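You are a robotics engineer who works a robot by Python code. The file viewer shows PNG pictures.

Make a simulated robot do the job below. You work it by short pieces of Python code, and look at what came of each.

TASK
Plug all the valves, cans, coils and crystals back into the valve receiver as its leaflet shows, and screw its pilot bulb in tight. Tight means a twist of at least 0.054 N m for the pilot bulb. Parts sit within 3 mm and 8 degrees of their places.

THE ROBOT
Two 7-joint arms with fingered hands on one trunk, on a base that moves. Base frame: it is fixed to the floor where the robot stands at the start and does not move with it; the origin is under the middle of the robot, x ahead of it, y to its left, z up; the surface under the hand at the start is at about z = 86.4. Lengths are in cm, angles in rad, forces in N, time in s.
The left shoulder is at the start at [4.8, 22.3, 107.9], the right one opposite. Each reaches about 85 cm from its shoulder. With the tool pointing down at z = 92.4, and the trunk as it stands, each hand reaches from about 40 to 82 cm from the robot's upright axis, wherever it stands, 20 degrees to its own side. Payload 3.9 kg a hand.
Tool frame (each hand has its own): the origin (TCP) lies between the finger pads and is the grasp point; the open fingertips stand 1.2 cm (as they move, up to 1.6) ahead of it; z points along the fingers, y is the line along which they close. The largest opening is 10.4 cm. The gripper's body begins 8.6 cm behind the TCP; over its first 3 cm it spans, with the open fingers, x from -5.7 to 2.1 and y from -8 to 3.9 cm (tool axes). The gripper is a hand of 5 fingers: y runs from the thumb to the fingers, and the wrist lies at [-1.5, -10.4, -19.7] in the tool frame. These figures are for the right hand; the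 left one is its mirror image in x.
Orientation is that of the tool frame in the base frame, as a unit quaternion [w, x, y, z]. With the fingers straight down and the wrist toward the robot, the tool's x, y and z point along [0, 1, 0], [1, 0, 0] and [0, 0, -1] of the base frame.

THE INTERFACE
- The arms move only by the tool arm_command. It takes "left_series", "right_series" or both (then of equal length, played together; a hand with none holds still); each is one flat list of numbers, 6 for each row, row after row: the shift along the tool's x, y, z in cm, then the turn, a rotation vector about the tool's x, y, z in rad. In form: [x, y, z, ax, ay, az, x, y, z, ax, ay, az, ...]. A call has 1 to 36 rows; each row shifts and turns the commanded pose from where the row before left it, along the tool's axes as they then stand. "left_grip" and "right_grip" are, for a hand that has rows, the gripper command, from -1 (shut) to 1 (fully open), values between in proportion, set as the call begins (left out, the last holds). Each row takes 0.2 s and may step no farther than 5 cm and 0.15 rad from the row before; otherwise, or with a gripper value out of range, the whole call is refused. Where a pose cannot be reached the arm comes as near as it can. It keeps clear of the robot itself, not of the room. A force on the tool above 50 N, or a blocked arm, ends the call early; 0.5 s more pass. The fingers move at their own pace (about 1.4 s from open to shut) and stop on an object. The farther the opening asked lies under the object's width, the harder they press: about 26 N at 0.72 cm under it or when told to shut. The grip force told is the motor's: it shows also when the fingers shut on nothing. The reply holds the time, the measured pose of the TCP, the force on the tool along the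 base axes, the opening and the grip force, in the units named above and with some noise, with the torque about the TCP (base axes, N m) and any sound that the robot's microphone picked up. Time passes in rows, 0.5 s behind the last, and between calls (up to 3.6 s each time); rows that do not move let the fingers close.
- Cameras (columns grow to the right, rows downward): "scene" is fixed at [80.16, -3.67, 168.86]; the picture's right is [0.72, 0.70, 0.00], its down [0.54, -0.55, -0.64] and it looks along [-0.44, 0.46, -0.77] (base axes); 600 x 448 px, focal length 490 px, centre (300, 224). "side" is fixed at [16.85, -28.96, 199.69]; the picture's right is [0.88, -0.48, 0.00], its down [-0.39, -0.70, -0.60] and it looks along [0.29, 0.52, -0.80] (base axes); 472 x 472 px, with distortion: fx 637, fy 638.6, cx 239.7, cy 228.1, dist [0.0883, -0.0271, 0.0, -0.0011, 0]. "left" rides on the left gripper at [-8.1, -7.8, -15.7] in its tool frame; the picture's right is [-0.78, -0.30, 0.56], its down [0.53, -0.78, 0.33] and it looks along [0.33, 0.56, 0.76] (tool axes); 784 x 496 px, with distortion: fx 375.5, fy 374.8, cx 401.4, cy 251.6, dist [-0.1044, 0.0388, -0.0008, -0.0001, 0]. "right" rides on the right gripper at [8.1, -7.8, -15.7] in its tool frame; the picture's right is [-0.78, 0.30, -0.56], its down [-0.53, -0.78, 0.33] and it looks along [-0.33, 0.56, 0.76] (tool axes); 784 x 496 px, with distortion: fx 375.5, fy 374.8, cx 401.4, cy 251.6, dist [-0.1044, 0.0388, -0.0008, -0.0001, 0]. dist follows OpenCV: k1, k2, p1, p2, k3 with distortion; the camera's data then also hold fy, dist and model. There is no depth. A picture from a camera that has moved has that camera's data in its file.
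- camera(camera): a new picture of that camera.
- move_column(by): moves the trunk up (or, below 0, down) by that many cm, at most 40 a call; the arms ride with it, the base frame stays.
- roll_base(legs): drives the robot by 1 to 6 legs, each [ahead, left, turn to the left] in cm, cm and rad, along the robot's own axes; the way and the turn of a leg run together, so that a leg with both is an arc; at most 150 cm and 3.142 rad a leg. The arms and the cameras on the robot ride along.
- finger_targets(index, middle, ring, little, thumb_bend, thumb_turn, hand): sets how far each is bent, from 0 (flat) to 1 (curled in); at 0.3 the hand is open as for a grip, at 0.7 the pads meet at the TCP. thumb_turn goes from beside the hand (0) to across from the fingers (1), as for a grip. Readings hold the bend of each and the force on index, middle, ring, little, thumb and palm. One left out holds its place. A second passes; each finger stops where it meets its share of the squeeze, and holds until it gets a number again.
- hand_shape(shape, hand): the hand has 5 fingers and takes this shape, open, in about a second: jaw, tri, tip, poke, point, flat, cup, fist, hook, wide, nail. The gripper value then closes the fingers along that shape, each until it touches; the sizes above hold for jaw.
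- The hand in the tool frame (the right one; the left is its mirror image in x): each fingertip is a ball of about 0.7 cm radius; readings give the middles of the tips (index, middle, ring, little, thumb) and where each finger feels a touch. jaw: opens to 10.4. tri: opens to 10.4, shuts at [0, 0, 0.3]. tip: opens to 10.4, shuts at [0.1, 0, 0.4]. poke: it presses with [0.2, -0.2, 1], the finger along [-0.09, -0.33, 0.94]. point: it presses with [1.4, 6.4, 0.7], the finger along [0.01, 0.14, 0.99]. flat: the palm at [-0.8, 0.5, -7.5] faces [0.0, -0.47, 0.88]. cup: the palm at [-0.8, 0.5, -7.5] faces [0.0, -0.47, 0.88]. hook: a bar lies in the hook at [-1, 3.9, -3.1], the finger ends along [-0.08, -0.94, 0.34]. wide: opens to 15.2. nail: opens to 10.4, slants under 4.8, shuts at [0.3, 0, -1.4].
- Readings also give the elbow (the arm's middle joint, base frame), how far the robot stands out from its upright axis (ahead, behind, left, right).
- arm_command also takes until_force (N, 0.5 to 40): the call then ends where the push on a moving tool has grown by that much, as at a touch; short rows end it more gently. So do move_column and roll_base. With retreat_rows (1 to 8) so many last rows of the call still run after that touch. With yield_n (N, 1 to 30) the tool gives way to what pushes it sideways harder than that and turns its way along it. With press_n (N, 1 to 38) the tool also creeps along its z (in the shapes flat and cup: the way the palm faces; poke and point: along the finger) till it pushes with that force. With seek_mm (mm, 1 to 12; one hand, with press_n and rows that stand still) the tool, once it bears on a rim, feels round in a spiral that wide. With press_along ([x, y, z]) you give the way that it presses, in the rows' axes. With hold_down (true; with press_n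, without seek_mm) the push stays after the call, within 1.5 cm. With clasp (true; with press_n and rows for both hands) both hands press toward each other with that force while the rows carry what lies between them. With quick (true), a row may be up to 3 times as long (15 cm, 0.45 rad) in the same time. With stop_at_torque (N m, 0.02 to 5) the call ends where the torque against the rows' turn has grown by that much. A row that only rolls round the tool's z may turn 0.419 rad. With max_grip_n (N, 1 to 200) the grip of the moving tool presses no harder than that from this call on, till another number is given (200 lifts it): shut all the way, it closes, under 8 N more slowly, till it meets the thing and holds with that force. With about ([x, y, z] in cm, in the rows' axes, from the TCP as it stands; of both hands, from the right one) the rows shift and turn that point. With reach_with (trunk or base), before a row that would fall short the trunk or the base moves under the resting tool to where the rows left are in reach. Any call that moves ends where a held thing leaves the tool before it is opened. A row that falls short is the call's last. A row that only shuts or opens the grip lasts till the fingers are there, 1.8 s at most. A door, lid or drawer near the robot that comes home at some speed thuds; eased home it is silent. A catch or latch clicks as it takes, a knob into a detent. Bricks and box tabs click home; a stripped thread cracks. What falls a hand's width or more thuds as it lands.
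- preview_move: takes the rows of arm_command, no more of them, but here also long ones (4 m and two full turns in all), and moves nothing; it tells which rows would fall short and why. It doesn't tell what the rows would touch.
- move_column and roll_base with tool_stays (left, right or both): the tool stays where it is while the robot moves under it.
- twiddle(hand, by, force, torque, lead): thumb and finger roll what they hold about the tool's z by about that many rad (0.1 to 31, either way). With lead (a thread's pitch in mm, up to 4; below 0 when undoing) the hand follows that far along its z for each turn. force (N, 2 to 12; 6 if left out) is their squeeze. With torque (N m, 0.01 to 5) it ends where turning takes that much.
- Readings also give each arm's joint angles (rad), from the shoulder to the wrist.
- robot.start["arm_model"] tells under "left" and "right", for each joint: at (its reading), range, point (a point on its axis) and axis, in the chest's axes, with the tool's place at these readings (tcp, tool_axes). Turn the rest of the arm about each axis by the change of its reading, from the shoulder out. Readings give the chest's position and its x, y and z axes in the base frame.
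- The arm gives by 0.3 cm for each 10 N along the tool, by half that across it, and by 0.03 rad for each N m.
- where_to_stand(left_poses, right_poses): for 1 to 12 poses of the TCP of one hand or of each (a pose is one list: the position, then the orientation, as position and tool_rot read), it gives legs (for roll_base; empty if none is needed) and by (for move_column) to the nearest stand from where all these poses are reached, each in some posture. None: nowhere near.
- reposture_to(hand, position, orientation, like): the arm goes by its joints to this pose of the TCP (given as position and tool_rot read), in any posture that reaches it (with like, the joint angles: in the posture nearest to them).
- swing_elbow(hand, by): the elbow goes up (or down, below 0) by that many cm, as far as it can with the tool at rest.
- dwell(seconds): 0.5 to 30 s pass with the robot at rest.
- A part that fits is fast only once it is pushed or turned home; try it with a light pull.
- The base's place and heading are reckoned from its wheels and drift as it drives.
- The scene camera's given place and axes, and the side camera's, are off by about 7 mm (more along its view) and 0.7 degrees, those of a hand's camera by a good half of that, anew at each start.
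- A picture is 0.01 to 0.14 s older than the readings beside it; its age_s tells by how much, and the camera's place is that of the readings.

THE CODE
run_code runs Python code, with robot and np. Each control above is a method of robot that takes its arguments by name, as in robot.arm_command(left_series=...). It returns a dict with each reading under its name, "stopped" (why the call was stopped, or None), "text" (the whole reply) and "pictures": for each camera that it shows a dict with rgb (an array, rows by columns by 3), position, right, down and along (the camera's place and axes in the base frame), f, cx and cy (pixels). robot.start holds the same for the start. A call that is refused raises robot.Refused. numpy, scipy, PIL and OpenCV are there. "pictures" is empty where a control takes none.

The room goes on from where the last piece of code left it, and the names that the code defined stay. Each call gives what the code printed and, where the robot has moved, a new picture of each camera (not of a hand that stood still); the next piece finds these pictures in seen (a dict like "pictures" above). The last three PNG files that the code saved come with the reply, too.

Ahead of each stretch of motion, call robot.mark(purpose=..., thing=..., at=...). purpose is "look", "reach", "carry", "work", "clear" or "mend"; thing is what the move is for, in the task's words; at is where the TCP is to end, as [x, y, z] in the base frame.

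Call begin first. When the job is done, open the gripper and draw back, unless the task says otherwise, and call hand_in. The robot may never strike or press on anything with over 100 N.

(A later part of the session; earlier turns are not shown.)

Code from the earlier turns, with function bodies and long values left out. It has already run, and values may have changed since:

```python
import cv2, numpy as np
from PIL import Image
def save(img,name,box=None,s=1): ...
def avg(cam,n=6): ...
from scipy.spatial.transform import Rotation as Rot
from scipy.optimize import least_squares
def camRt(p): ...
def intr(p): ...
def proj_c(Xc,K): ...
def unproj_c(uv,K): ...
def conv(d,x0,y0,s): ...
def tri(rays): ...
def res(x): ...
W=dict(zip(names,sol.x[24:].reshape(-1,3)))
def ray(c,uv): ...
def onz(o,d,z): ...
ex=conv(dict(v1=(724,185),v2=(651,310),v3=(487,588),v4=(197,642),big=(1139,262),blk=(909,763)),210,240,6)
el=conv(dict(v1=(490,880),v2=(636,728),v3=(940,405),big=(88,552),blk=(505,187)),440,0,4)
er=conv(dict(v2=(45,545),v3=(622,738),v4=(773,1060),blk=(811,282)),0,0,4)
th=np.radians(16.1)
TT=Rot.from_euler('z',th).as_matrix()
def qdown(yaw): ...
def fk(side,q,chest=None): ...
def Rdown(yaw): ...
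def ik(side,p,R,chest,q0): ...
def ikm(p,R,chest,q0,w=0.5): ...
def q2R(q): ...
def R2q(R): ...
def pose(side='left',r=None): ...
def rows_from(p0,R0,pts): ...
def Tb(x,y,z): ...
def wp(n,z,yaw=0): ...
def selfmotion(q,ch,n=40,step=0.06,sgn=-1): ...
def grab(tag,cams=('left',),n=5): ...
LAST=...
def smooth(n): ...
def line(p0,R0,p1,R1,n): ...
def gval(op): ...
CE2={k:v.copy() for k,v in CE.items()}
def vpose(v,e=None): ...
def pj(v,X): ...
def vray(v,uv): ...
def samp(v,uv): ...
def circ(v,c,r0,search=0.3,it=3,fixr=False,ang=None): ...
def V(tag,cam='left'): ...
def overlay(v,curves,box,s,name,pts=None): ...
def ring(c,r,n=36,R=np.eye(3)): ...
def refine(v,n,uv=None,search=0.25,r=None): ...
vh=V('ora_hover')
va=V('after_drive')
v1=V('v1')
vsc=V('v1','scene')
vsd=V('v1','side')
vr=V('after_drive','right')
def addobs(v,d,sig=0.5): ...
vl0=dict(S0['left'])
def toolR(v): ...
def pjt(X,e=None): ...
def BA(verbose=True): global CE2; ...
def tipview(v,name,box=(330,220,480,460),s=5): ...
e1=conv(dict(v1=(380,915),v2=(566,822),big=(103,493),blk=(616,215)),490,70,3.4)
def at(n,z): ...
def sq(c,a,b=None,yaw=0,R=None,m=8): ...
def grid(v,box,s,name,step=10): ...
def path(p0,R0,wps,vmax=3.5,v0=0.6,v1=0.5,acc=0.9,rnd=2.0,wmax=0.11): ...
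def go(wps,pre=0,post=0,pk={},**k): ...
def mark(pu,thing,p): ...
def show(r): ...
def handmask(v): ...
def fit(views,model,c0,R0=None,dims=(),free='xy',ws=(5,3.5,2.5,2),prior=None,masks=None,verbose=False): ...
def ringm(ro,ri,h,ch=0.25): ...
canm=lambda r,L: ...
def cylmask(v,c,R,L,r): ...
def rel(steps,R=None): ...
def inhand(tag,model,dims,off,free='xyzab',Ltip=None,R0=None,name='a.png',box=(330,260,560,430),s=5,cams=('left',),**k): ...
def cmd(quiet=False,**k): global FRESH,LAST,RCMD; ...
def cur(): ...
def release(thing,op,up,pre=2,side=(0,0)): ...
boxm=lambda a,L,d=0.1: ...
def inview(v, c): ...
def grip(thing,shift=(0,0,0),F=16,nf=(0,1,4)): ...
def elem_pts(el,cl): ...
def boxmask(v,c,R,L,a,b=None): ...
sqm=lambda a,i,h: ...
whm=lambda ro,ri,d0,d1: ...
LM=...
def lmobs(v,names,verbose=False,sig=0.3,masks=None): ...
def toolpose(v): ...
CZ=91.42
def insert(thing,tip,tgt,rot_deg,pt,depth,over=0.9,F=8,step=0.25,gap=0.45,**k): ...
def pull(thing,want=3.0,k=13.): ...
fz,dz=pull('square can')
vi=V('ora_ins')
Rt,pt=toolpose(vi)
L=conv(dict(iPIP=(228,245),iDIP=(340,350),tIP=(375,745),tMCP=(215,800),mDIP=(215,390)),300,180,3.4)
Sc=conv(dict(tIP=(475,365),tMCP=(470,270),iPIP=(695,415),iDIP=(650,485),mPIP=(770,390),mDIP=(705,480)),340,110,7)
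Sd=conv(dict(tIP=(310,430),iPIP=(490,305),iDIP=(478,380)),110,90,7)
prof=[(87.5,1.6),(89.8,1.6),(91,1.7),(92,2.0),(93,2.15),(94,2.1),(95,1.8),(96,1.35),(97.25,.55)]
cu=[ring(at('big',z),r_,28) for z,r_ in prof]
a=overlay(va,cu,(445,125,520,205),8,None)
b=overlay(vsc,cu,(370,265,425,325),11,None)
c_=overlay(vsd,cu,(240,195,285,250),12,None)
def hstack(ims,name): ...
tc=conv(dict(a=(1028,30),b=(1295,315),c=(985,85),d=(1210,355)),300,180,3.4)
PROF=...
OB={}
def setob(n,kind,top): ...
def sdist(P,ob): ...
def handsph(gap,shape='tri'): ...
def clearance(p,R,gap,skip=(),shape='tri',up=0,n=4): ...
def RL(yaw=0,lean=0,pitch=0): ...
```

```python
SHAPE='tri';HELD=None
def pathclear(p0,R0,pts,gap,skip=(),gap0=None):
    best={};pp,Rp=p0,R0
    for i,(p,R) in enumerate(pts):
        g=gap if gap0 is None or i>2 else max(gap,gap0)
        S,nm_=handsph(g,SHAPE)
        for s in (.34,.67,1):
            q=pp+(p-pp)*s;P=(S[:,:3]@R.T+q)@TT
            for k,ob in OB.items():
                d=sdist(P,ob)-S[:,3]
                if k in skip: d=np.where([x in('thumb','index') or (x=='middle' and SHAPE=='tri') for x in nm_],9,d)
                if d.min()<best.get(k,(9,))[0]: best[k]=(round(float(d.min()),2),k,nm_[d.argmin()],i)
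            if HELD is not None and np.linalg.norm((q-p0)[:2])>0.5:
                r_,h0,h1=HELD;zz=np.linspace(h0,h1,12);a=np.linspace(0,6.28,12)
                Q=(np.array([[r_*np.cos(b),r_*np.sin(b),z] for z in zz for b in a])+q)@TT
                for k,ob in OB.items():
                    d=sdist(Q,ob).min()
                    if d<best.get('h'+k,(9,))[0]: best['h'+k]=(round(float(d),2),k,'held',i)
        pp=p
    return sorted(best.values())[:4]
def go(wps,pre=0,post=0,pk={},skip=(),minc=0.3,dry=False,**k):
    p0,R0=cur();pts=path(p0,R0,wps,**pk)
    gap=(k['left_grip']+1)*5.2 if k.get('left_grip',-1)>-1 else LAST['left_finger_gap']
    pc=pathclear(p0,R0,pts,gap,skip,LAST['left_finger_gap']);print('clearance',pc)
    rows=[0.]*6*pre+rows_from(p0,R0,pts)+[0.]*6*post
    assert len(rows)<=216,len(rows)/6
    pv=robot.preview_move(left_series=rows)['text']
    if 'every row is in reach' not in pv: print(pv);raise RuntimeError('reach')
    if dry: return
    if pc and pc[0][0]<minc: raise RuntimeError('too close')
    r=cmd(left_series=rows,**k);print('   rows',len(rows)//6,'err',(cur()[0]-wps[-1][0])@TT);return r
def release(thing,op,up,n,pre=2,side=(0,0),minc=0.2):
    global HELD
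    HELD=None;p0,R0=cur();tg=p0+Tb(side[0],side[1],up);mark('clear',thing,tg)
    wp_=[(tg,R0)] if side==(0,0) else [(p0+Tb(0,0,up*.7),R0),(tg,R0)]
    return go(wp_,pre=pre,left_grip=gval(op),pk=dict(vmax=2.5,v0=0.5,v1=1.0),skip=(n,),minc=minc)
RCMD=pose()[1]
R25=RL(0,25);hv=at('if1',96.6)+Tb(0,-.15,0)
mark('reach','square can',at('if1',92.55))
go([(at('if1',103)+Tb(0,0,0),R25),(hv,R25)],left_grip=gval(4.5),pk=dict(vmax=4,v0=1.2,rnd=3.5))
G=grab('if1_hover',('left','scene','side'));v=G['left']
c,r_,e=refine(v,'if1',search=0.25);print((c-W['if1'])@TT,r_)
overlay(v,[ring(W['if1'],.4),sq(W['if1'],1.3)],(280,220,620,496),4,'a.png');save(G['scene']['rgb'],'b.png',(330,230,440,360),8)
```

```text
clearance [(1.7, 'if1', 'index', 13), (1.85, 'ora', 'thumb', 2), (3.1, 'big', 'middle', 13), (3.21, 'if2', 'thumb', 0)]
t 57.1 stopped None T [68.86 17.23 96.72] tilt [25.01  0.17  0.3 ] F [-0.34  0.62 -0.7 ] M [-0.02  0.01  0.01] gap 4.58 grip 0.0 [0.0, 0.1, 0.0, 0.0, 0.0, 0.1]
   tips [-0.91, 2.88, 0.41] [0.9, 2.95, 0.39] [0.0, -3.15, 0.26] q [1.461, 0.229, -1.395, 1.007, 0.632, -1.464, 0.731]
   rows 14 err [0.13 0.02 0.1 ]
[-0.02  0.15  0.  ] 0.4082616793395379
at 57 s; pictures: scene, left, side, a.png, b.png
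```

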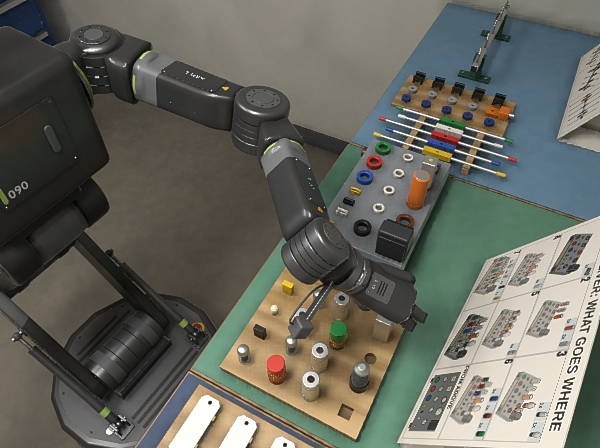

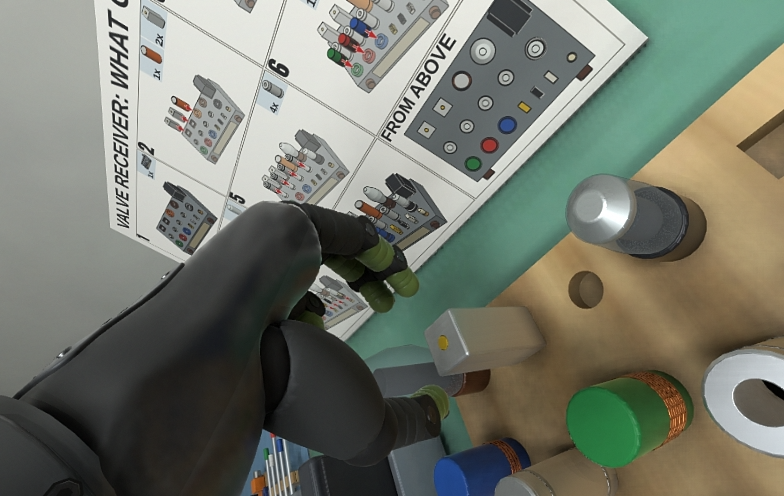

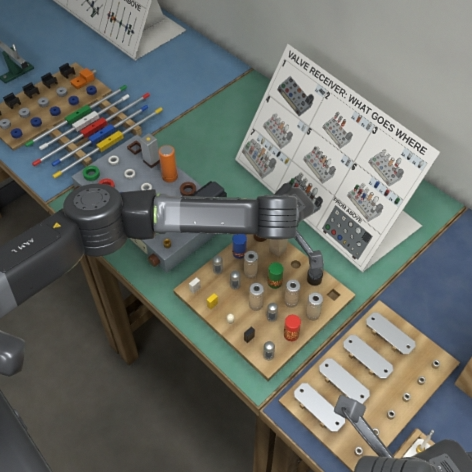

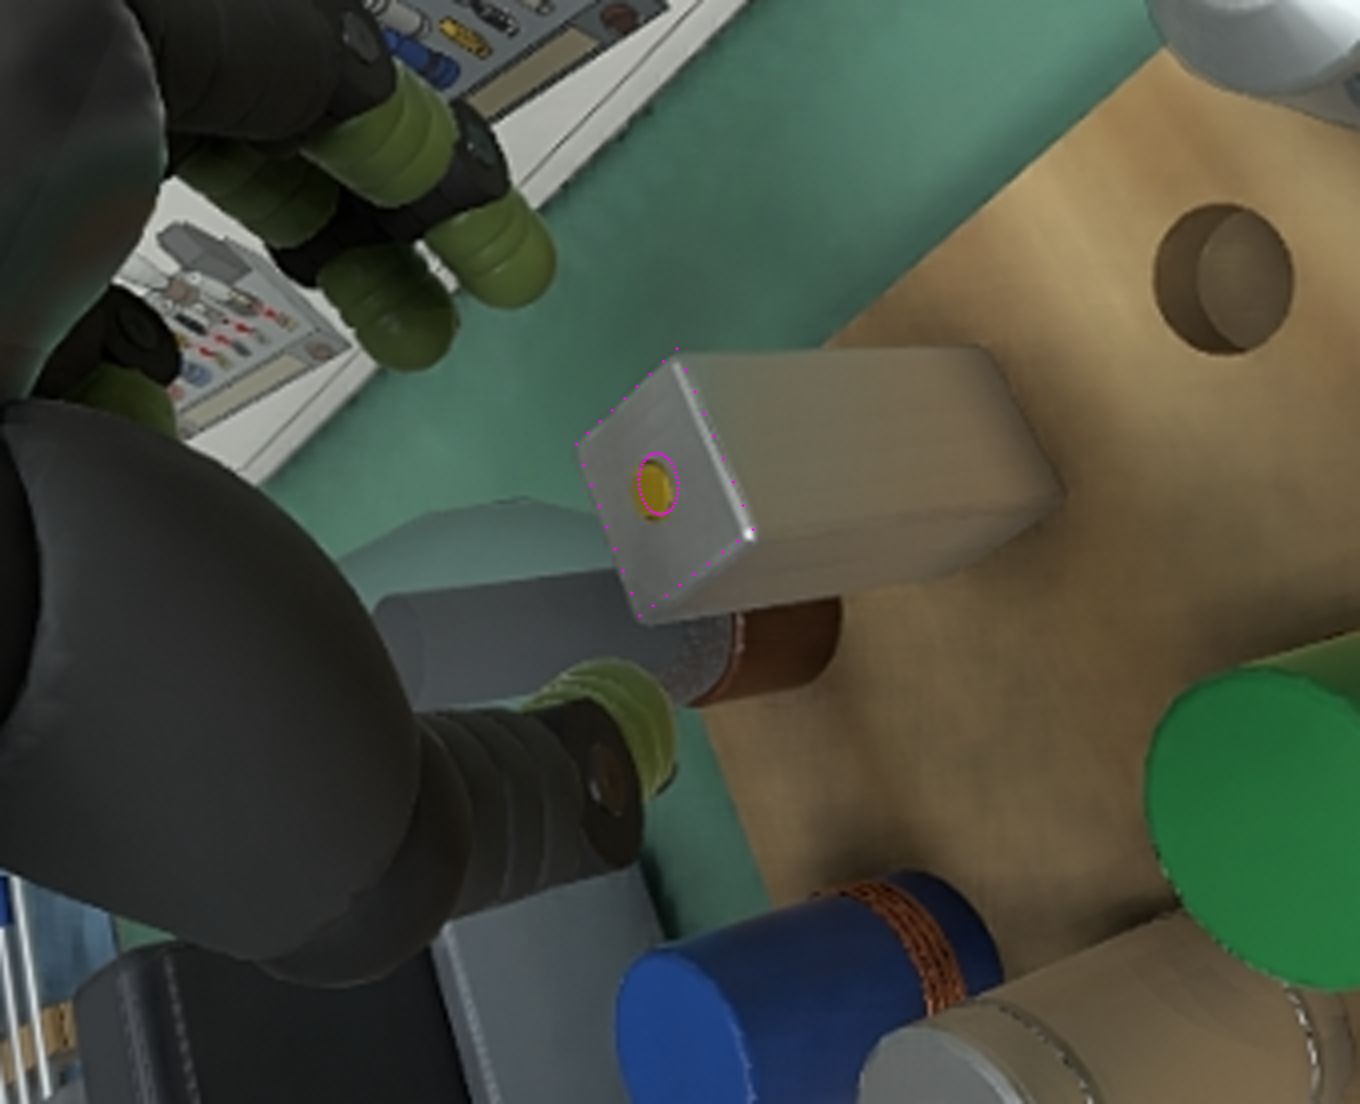

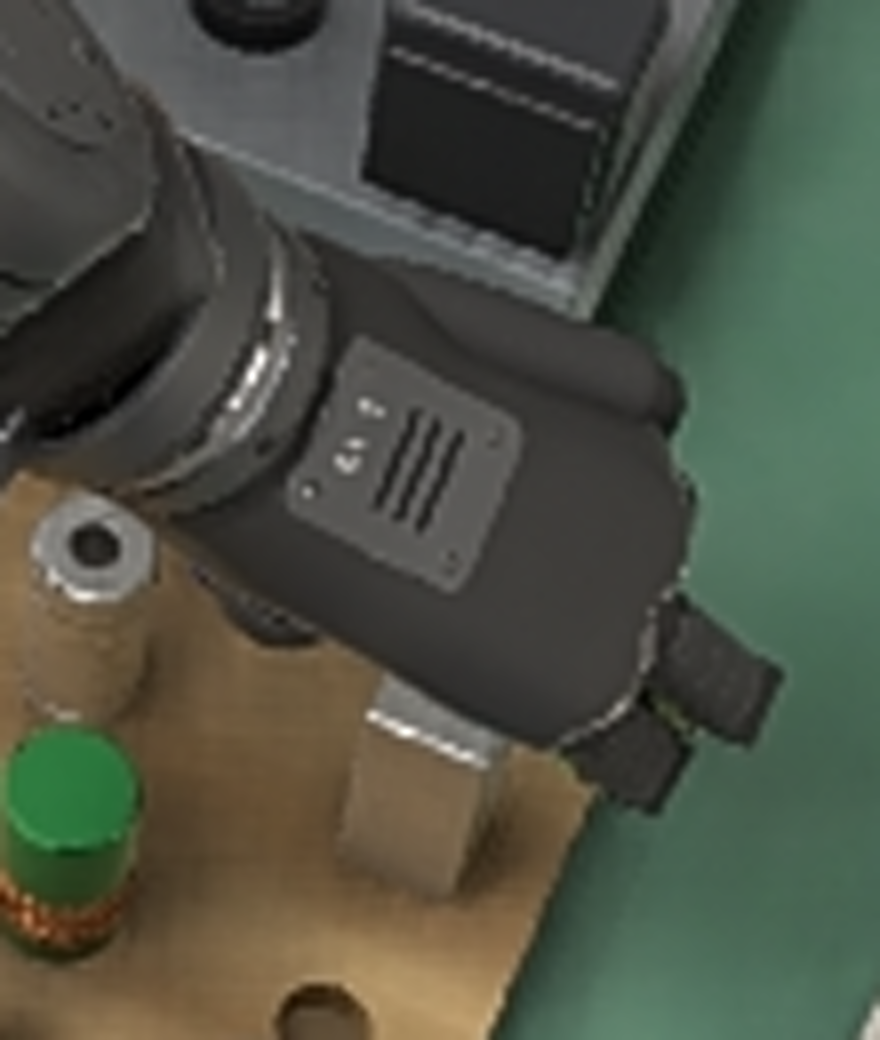

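```python
for n in ['grn','blu']: cc,r_,e=refine(v,n,search=0.2);print(n,(cc-W[n])@TT,r_,e)
BA(False);print(np.degrees(CE2['left'][:3]),CE2['left'][3:],np.degrees(v['de'][:3]),v['de'][3:],W['if1']@TT,toolpose(v)[1]@TT)
tg=at('if1',92.55)+Tb(0.05,-.15,0)
mark('reach','square can',tg)
p0,_=cur();go([(p0+inview(v,tg),RCMD)],pk=dict(vmax=1.6),skip=('if1',))
G=grab('if1_pre',('left',));v=G['left'];c,r_,e=refine(v,'if1',search=0.25);dd=(c-toolpose(v)[1])@TT;print(dd)
overlay(v,[ring(c,.4),sq(c,1.3)],(280,220,620,496),4,'a.png')
```

```text
grn [-0.02  0.15  0.  ] 1.462029077128801 0.22999083631311576
blu [-0.09  0.21  0.  ] 1.496587550428662 0.118555707229462
[-0.12  0.14  0.16] [-0.09 -0.84  0.51] [0.04 0.01 0.  ] [ 0.03 -0.05 -0.01] [68.68 17.42 94.21] [68.85 17.34 96.67]
clearance [(1.24, 'big', 'little', 3), (1.56, 'if1', 'ring', 3), (2.1, 'shA', 'thumb', 3), (2.49, 'grn', 'thumb', 3)]
t 58.3 stopped None T [68.74 17.33 92.43] tilt [24.94  0.27  0.3 ] F [-0.62 -1.07  0.  ] M [-0.   -0.01 -0.02] gap 4.58 grip 0.0 [0.0, 0.0, 0.0, 0.0, 0.0, 0.0]
   tips [-0.91, 2.88, 0.41] [0.9, 2.95, 0.39] [0.0, -3.15, 0.26] q [1.395, 0.22, -1.408, 0.984, 0.588, -1.412, 0.768]
   rows 4 err [-0.04  0.06 -0.1 ]
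[-0.03  0.19  1.68]
at 58 s; pictures: scene, left, side, a.png
```

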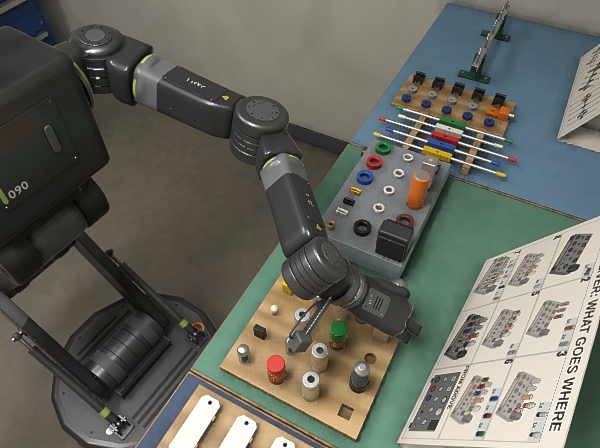

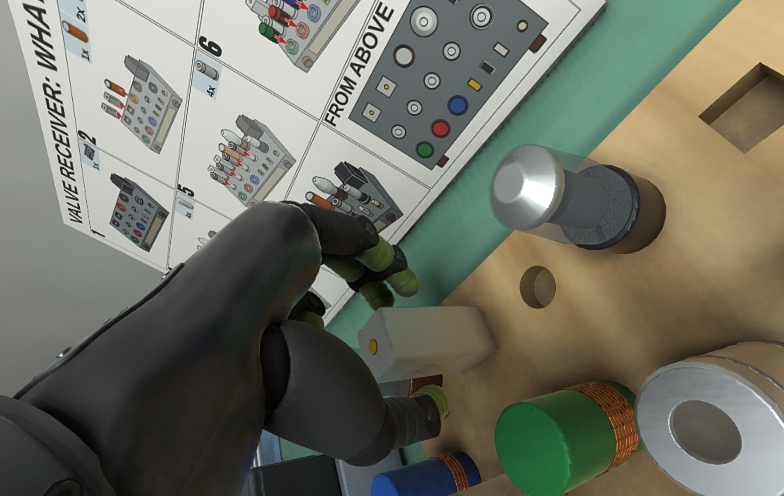

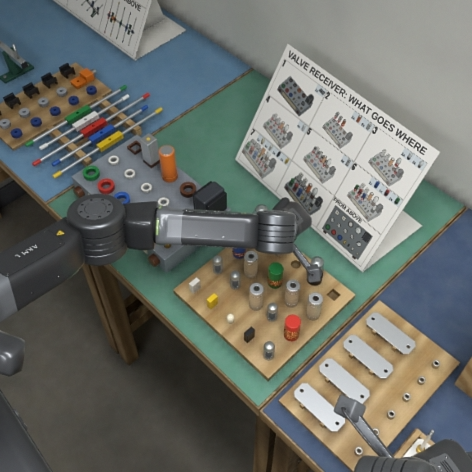

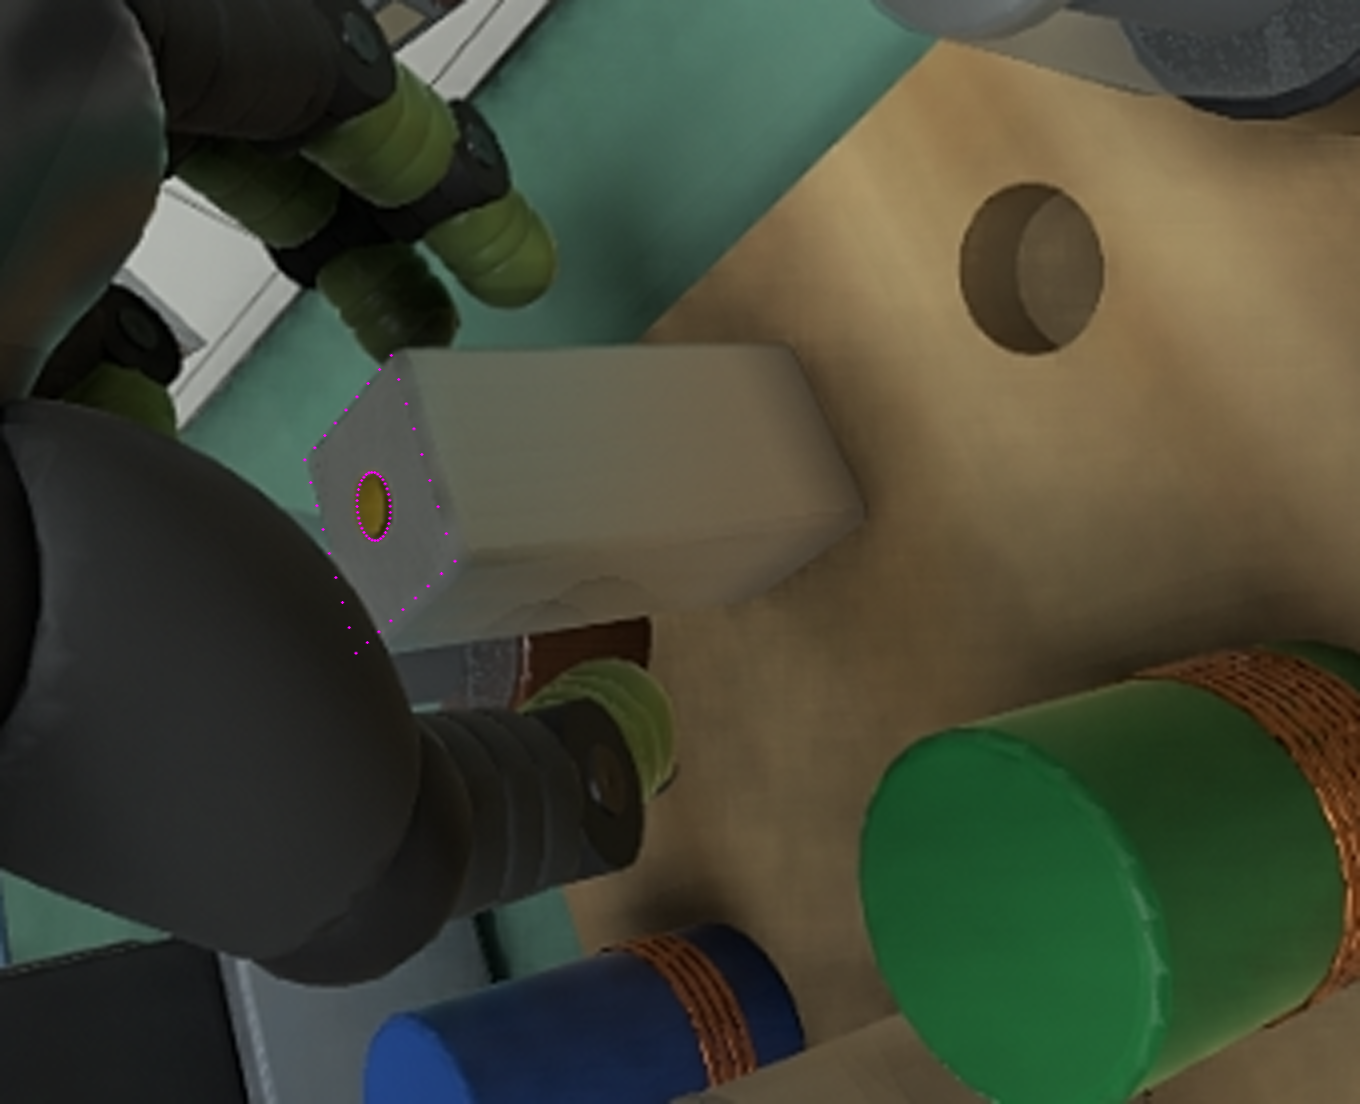

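```python
def carry(thing,n,dest,zc,R,held,rnd=(3.5,2.5),via=None,vmax=4,**k):
    global HELD
    OB.pop(n,None);HELD=held;p0,R0=cur()
    mark('carry',thing,dest)
    wps=[(np.array([p0[0],p0[1],zc]),R0)]+(via or [])+[(np.array([dest[0],dest[1],zc]),R),(dest,R)]
    rn=[rnd[0]]+[5]*len(via or [])+[rnd[1]]
    return go(wps,pk=dict(vmax=vmax,v0=0.3,acc=0.6,rnd=rn),**k)
ok=grip('square can',(0,0,0));print(ok)
if ok:
    carry('square can','if1',at('Sq1',99.6)+Tb(0.05,-.17,0),107.8,R25,(1.8,-5.9,1.7))
    G=grab('if1_ins',('left','scene','side'))
    save(G['left']['rgb'],'a.png',(330,230,680,476),4)
```

```text
t 59.8 stopped None T [68.76 17.35 92.44] tilt [25.01  0.17  0.3 ] F [1.24 0.68 0.2 ] M [ 0.02 -0.06 -0.02] gap 2.32 grip 15.5 [3.2, 5.5, 0.1, 0.0, 8.6, 0.0]
   tips [-0.89, 1.93, 0.39] [0.81, 1.8, 0.38] [-0.06, -1.98, 0.27] q [1.395, 0.22, -1.408, 0.986, 0.586, -1.412, 0.768]
    {'left_mean force': [0.25, 0.01, 0.1], 'left_touch': [[-0.86, 1.38, 0.48], [0.86, 1.28, 0.35], None, None, [0.02, -1.42, 0.34]]}
True
clearance [(1.22, 'big', 'little', 0), (1.85, 'ora', 'held', 13), (2.25, 'chassis', 'held', 21), (2.49, 'if2', 'index', 21)]
t 65.5 stopped None T [63.87 58.5  99.55] tilt [24.94  0.27  0.3 ] F [-0.09 -1.02  0.3 ] M [-0.03 -0.    0.  ] gap 2.28 grip 16.1 [6.3, 9.2, 0.0, 0.0, 15.6, 0.1]
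   tips [-0.76, 1.84, 0.37] [1.02, 1.74, 0.27] [-0.06, -1.98, 0.27] q [1.422, 1.094, -1.278, 1.236, 0.911, -1.114, 0.171]
    {'left_touch': [[-0.9, 1.33, 0.37], [1.04, 1.14, 0.29], None, None, [-0.14, -1.45, 0.26]]}
   rows 22 err [-0.23 -0.12  0.02]
at 66 s; pictures: scene, left, side, a.png
```

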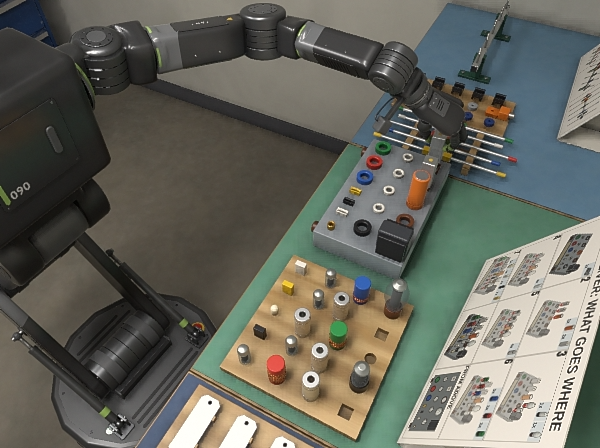

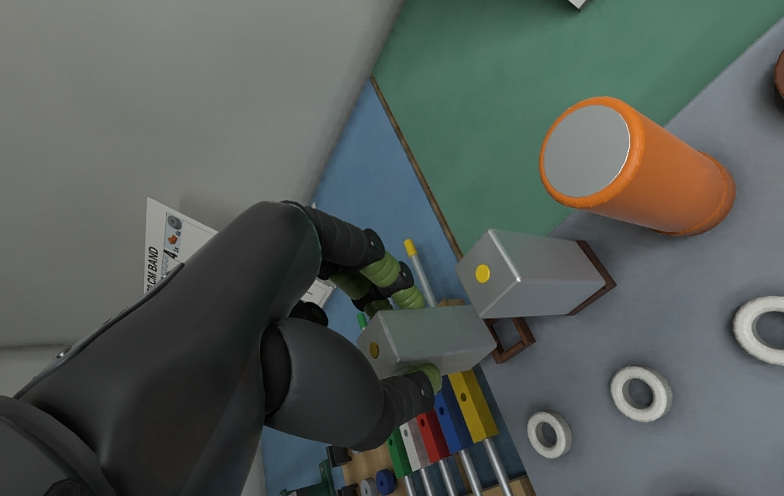

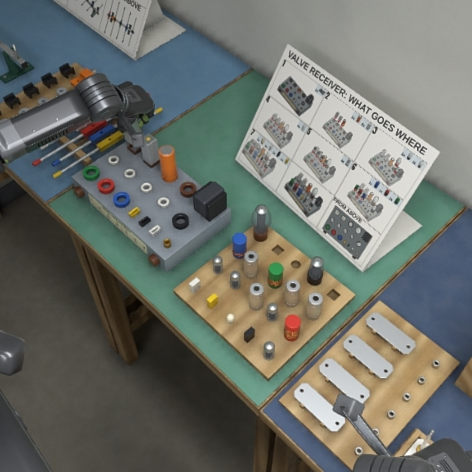

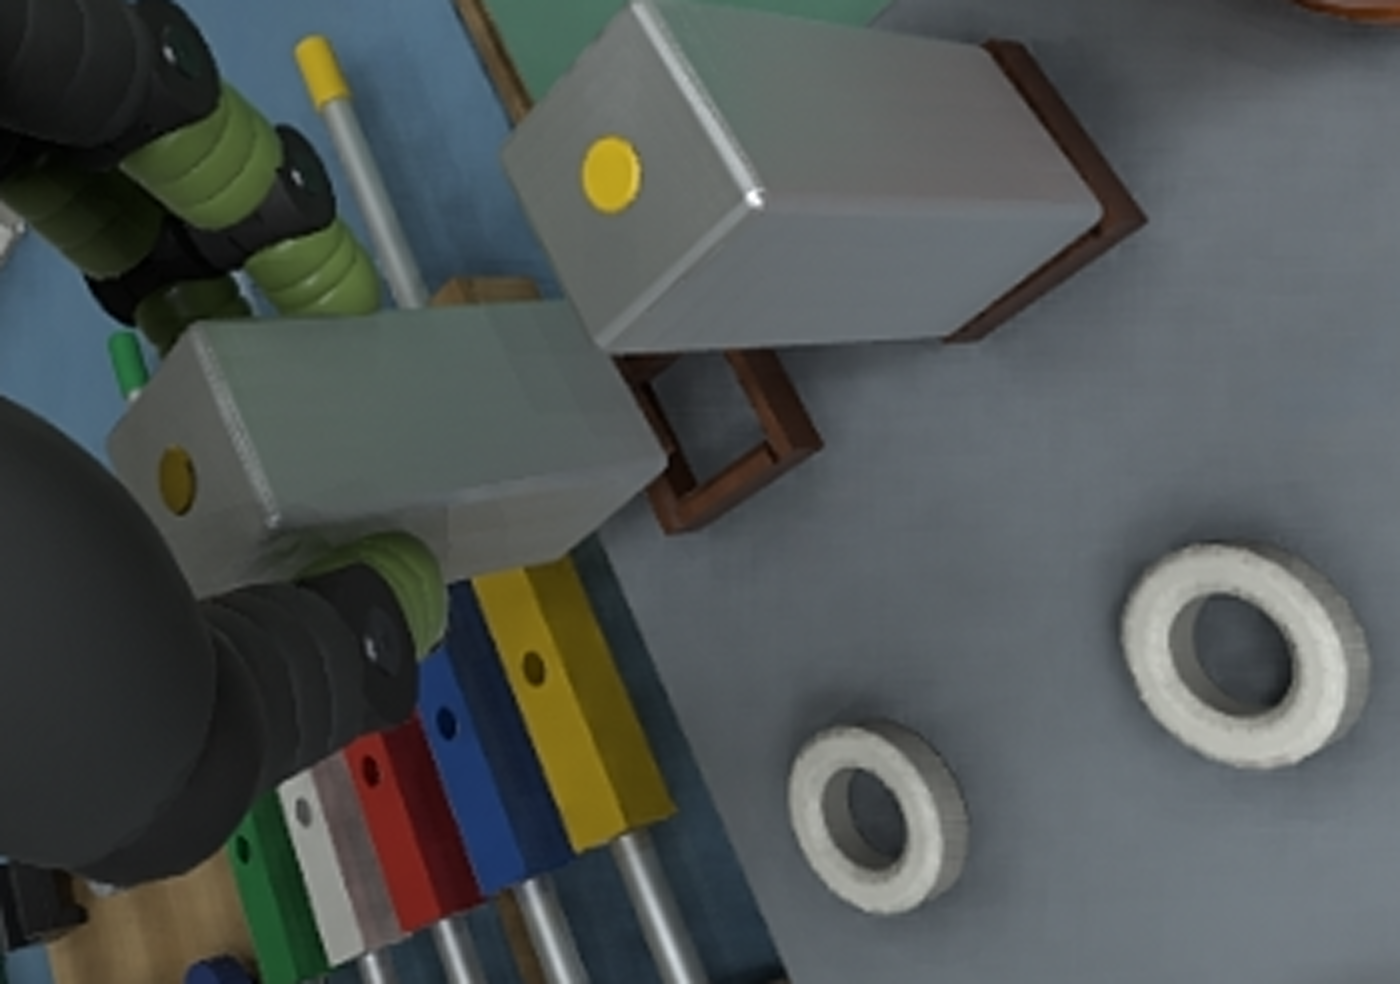

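```python
v=G['left'];vq=V('if2_done')
W['Tif2']=Tb(64.0,52.97,98.9);LM['Tif2']=(lambda:[('c',0,.405,'all',40)],())
W['Sw1']=Tb(57.85,59.1,92.27)
lmobs(vq,['Tif2','Tora','Sbrn','Sw1','Sw2','Sw3','Sw4'],True);lmobs(v,['Tif2','Tora','Sw1','Sw2','Sw3'],True)
w=V('if2_done','side');lmobs(w,['Tif2']);
if 'obs' in w: vsd['obs'].update(w.pop('obs'))
BA(False);print(np.degrees(CE2['left'][:3]),CE2['left'][3:],np.degrees(v['de'][:3]),v['de'][3:],{n:W[n]@TT for n in ['Tif2','Tora','Sw1','Sw2']})
g0=fit([V('if1_pre'),V('if1_hover')],boxm,W['if1'],dims=(1.35,6.4,0.1),free='xyc012');print('board',g0['c']@TT,np.degrees(g0['x'][5]),g0['dims'],g0['med'])
g1=fit([v,vq],boxm,W['Tif2'],dims=(1.35,6.4,0.1),free='xyabc01');print('placed',g1['c']@TT,np.degrees(g1['x'][3:6]),g1['dims'],g1['med'])
Rt,pt=toolpose(v)
fc=fit([v],boxm,pt+Tb(-.05,.17,1.68),dims=g1['dims'],free='xyzabc',prior={'z':.1})
tip=fc['c']-7.3*fc['R'][:,2];print((fc['c']-pt)@TT,np.degrees(fc['x'][3:6]),fc['med'],tip@TT)
fs=fit([v],sqm,at('Sq1',CZ+.7),dims=(1.45,1.03,.7),free='xyc',masks=[boxmask(v,fc['c'],fc['R'],6.45,1.35)|boxmask(v,g1['c'],g1['R'],6.45,1.35)]);print(fs['c']@TT,np.degrees(fs['x'][5]),fs['med'],W['Sq1']@TT)
overlay(v,fc['pts']+fs['pts']+g1['pts'][:1],(345,225,625,395),5,'a.png')
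```

```text
if2_done Tif2 [-0.12 -0.05  0.  ] 0.40 42
if2_done Tora [-0.09  0.1   0.  ] 0.43 50
if2_done Sbrn [-0.05  0.12  0.  ] 0.25 91
if2_done Sw1 [-0.11  0.06  0.  ] 0.25 86
if2_done Sw2 [-0.06  0.05  0.  ] 0.24 98
if2_done Sw3 [-0.05  0.08  0.  ] 0.24 98
if2_done Sw4 [-0.04  0.11  0.  ] 0.13 98
if1_ins Tif2 [-0.08 -0.03  0.  ] 0.25 42
if1_ins Tora [-0.14  0.05  0.  ] 0.56 49
if1_ins Sw1 [-0.07  0.09  0.  ] 0.38 98
if1_ins Sw2 [-0.05  0.03  0.  ] 0.44 98
if1_ins Sw3 [-0.06  0.06  0.  ] 0.17 52
[-0.16  0.22  0.13] [-0.12 -0.86  0.46] [-0.01  0.   -0.01] [-0.01 -0.03 -0.01] {'Tif2': array([63.88, 52.82, 99.03]), 'Tora': array([ 63.83,  46.6 , 100.14]), 'Sw1': array([57.77, 59.04, 92.41]), 'Sw2': array([57.76, 53.23, 92.39])}
board [68.63 17.4  94.24] 0.0874396012124628 [1.37 6.42 0.09] 0.24930805933452715
placed [63.87 52.82 99.03] [-0.3   0.27  1.42] [1.37 6.42 0.1 ] 0.2532164585356319
[-0.27  0.08  1.76] [ 0.07 -2.24  4.21] 0.15206492416388329 [63.75 58.61 94.18]
[63.97 58.81 92.12] -0.26415177567040077 0.11081524797593381 [63.97 58.81 91.98]
at 66 s; pictures: a.png
```

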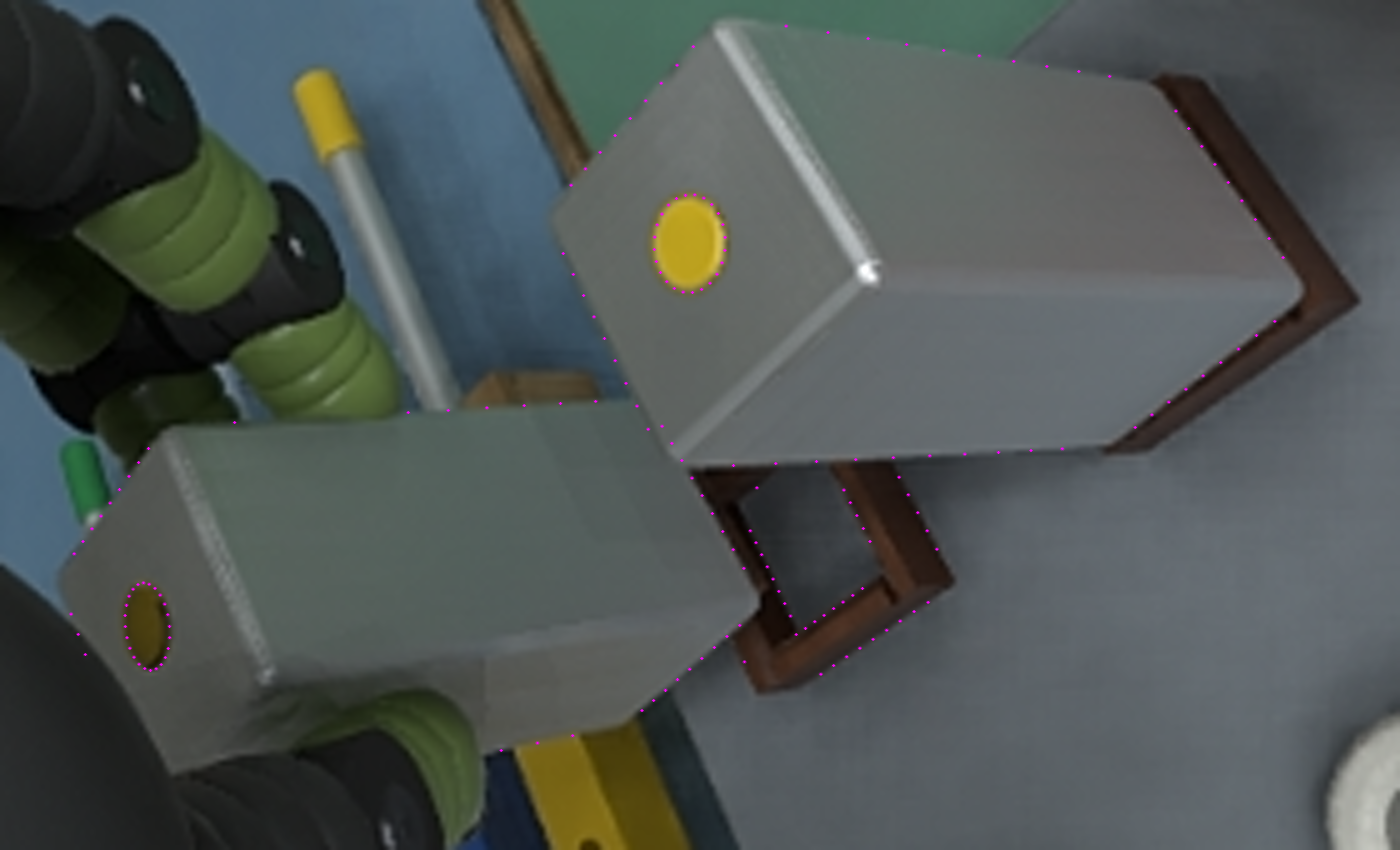

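```python
CZ=np.mean([W[n][2] for n in ['Sbrn','Sblk','Sblu','Sred']])-1.1;print(CZ)
fs=fit([v],sqm,at('Sq1',CZ+.7),dims=(1.45,1.03,.7),free='xyc',masks=[boxmask(v,fc['c'],fc['R'],6.45,1.35)|boxmask(v,g1['c'],g1['R'],6.45,1.35)]);print(fs['c']@TT)
tg=(fs['c']+Tb(63.89,58.67,0))/2;tg[2]=92.43
r=insert('square can',tip,tg,(0,2.2,-4.2),pt,0.7)
f=inhand('if1_in',boxm,g1['dims'],(-.2,.1,1.76),free='xyzabc',cams=('left','scene','side'),prior={'z':.1},box=(345,225,625,395))
```

```text
91.66909947406032
[63.9  58.62 92.37]
shift [ 0.34  0.04 -1.75] seat TCP z about 97.26
t 68.0 stopped stopped in row 9 (left hand): the force on the tool changed by as much as was asked; the commanded pose now lies on the row's line, as far along as the tool got T [64.38 58.34 97.49] tilt [25.01  1.17 -4.3 ] F [-1.2  -0.18  2.9 ] M [0.01 0.05 0.01] gap 2.27 grip 16.1 [6.1, 10.1, 0.0, 0.0, 16.9, 0.0]
   tips [-0.76, 1.84, 0.37] [1.02, 1.74, 0.27] [0.12, -2.06, 0.26] q [1.389, 1.073, -1.271, 1.18, 0.965, -1.058, 0.061]
    ["stopped in row 9 (left hand): the force on the tool changed by as much as was asked; the commanded pose now lies on the row's line, as far along as the tool got"]
    {'left_touch': [[-0.89, 1.36, 0.43], [0.98, 1.16, 0.34], None, None, [0.11, -1.55, 0.3]], 'stopped in row 9 (left hand)': "the force on the tool changed by as much as was asked; the commanded pose now lies on the row's line, as far along as the tool got"}
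if1_in top [63.92 58.54 99.59] rel tool [-0.22  0.12  1.9 ] tilt [-0.11  0.84 -2.  ] med 0.13 n 64
at 68 s; pictures: scene, left, side, a.png
```

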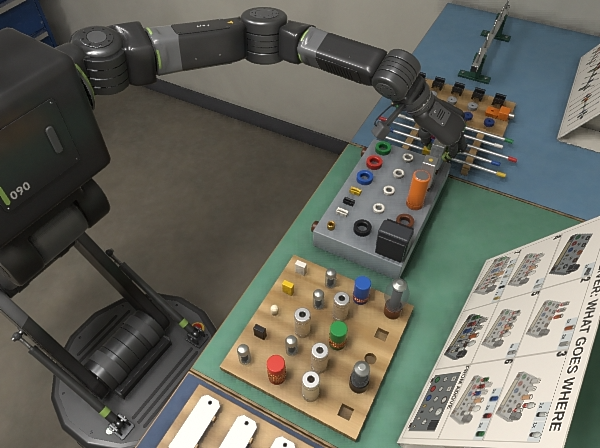

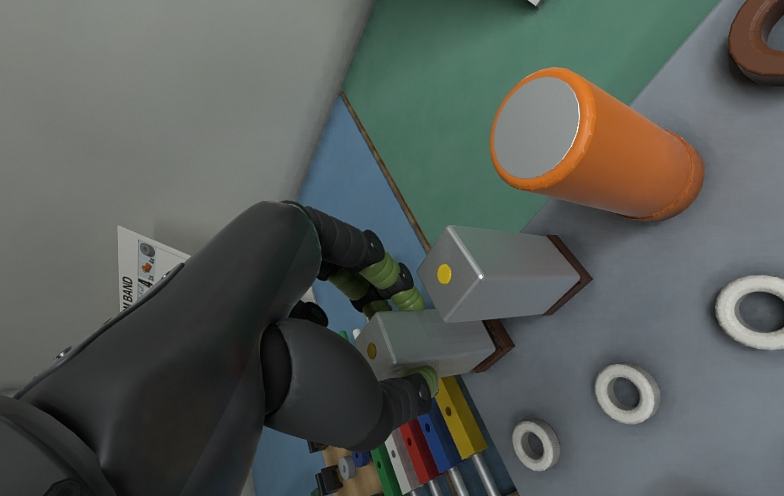

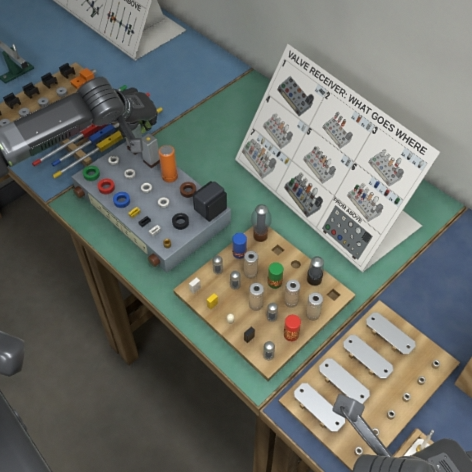

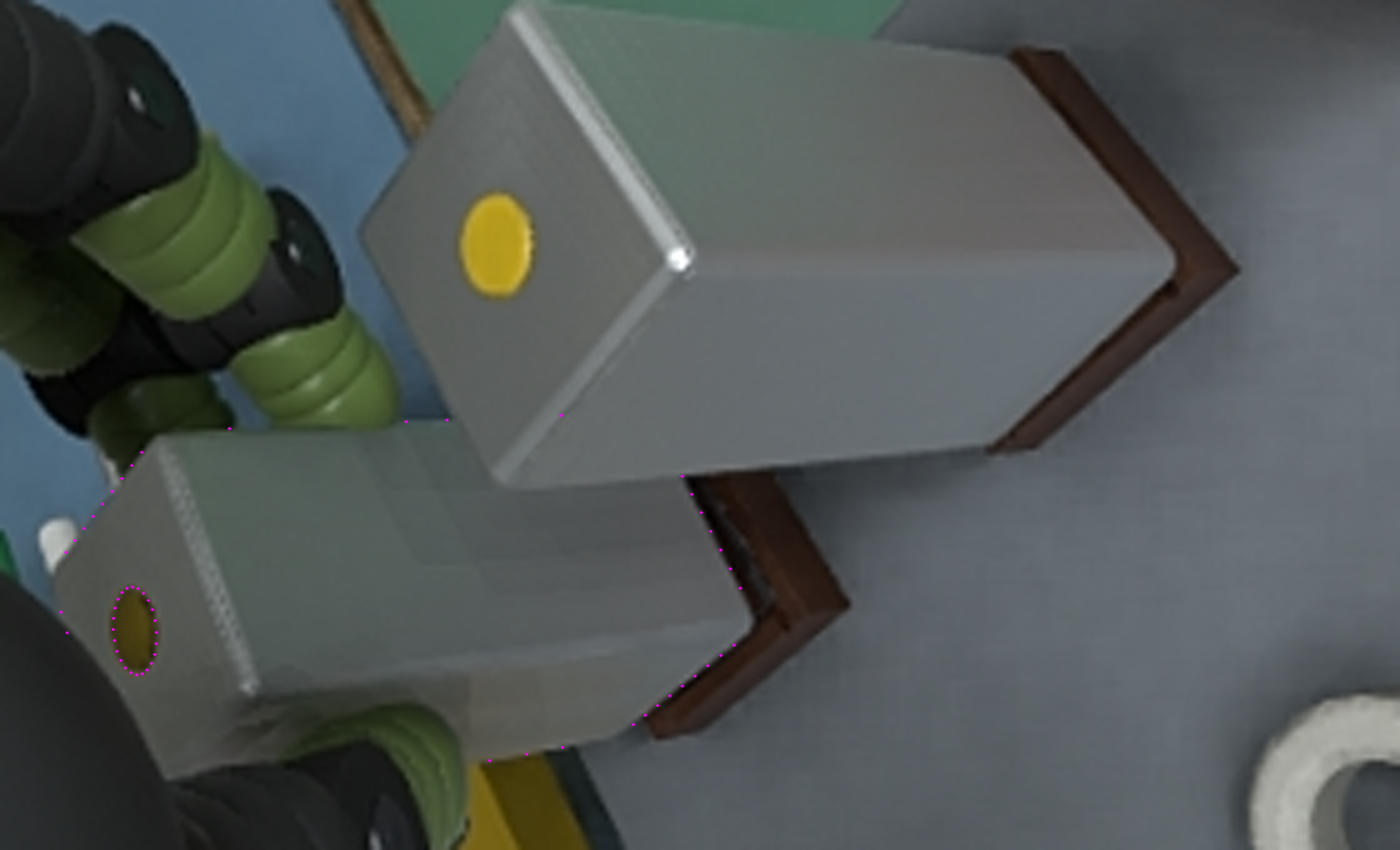

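```python
def register(v,names,verbose=False,masks=None):
    """pose of one view from mapped landmarks"""
    v.pop('de',None);keep=v.get('obs',{});v['obs']={}
    lmobs(v,names,verbose,masks=masks);ob=v['obs'];v['obs']={**keep,**ob}
    if not ob: print('no landmarks');return
    X=np.array([W[n] for n in ob]);U=np.array([ob[n][0] for n in ob]);R,t=vpose(v)
    def f(d): return np.r_[((proj_c((X-t-R@d[3:])@(R@Rot.from_rotvec(d[:3]).as_matrix()),intr(v))-U)/.35).ravel(),d[:3]/.002,d[3:]/.1]
    so=least_squares(f,np.zeros(6),loss='soft_l1');v['de']=so.x
    print('registered on',list(ob),np.degrees(so.x[:3]),so.x[3:],'rms %.2f'%np.sqrt(np.mean(so.fun[:-6]**2)))
v=f['v'];register(v,['Tif2','Tora','Sw1','Sw2','Sw3','Sbrn'])
Rt,pt=toolpose(v);mk=boxmask(v,g1['c'],g1['R'],6.45,1.35)
fc=fit([v],boxm,pt+Tb(-.2,.12,1.85),dims=g1['dims'],free='xyzabc',prior={'z':.1},masks=[mk])
tip=fc['c']-7.3*fc['R'][:,2];print(fc['c']@TT,(fc['c']-pt)@TT,np.degrees(fc['x'][3:6]),fc['med'],tip@TT)
fs=fit([v],lambda a,h:[('box',-h,0,a,a)],Tb(63.9,58.65,CZ+.7),dims=(1.45,.7),free='xy',masks=[boxmask(v,fc['c'],fc['R'],6.45,1.35)|mk]);print(fs['c']@TT,fs['n'])
f2=fit([v],lambda a,h:[('box',-h,0,a,a)],Tb(63.9,52.85,CZ+.7),dims=(1.45,.7),free='xyc',masks=[mk]);print(f2['c']@TT,f2['n'],np.degrees(f2['x'][5]))
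img=v['rgb'][310:385,450:530];img=(255*(cv2.resize(img,None,fx=14,fy=14,interpolation=cv2.INTER_CUBIC)/255.)**.55).astype(np.uint8);Image.fromarray(img).save('a.png')
overlay(v,fc['pts']+fs['pts']+[sq(tip,1.0,R=fc['R'])],(450,310,530,385),14,'b.png')
```

```text
registered on ['Tif2', 'Tora', 'Sw1', 'Sw2', 'Sw3'] [0.02 0.1  0.05] [-0.04 -0.01  0.01] rms 1.04
[63.95 58.54 99.59] [-0.22  0.13  1.9 ] [-0.18  0.94 -2.08] 0.12773855059415568 [63.83 58.52 92.29]
[63.9  58.63 92.37] 16
[63.9  52.83 92.37] 21 0.07268737356858246
at 68 s; pictures: a.png, b.png
```

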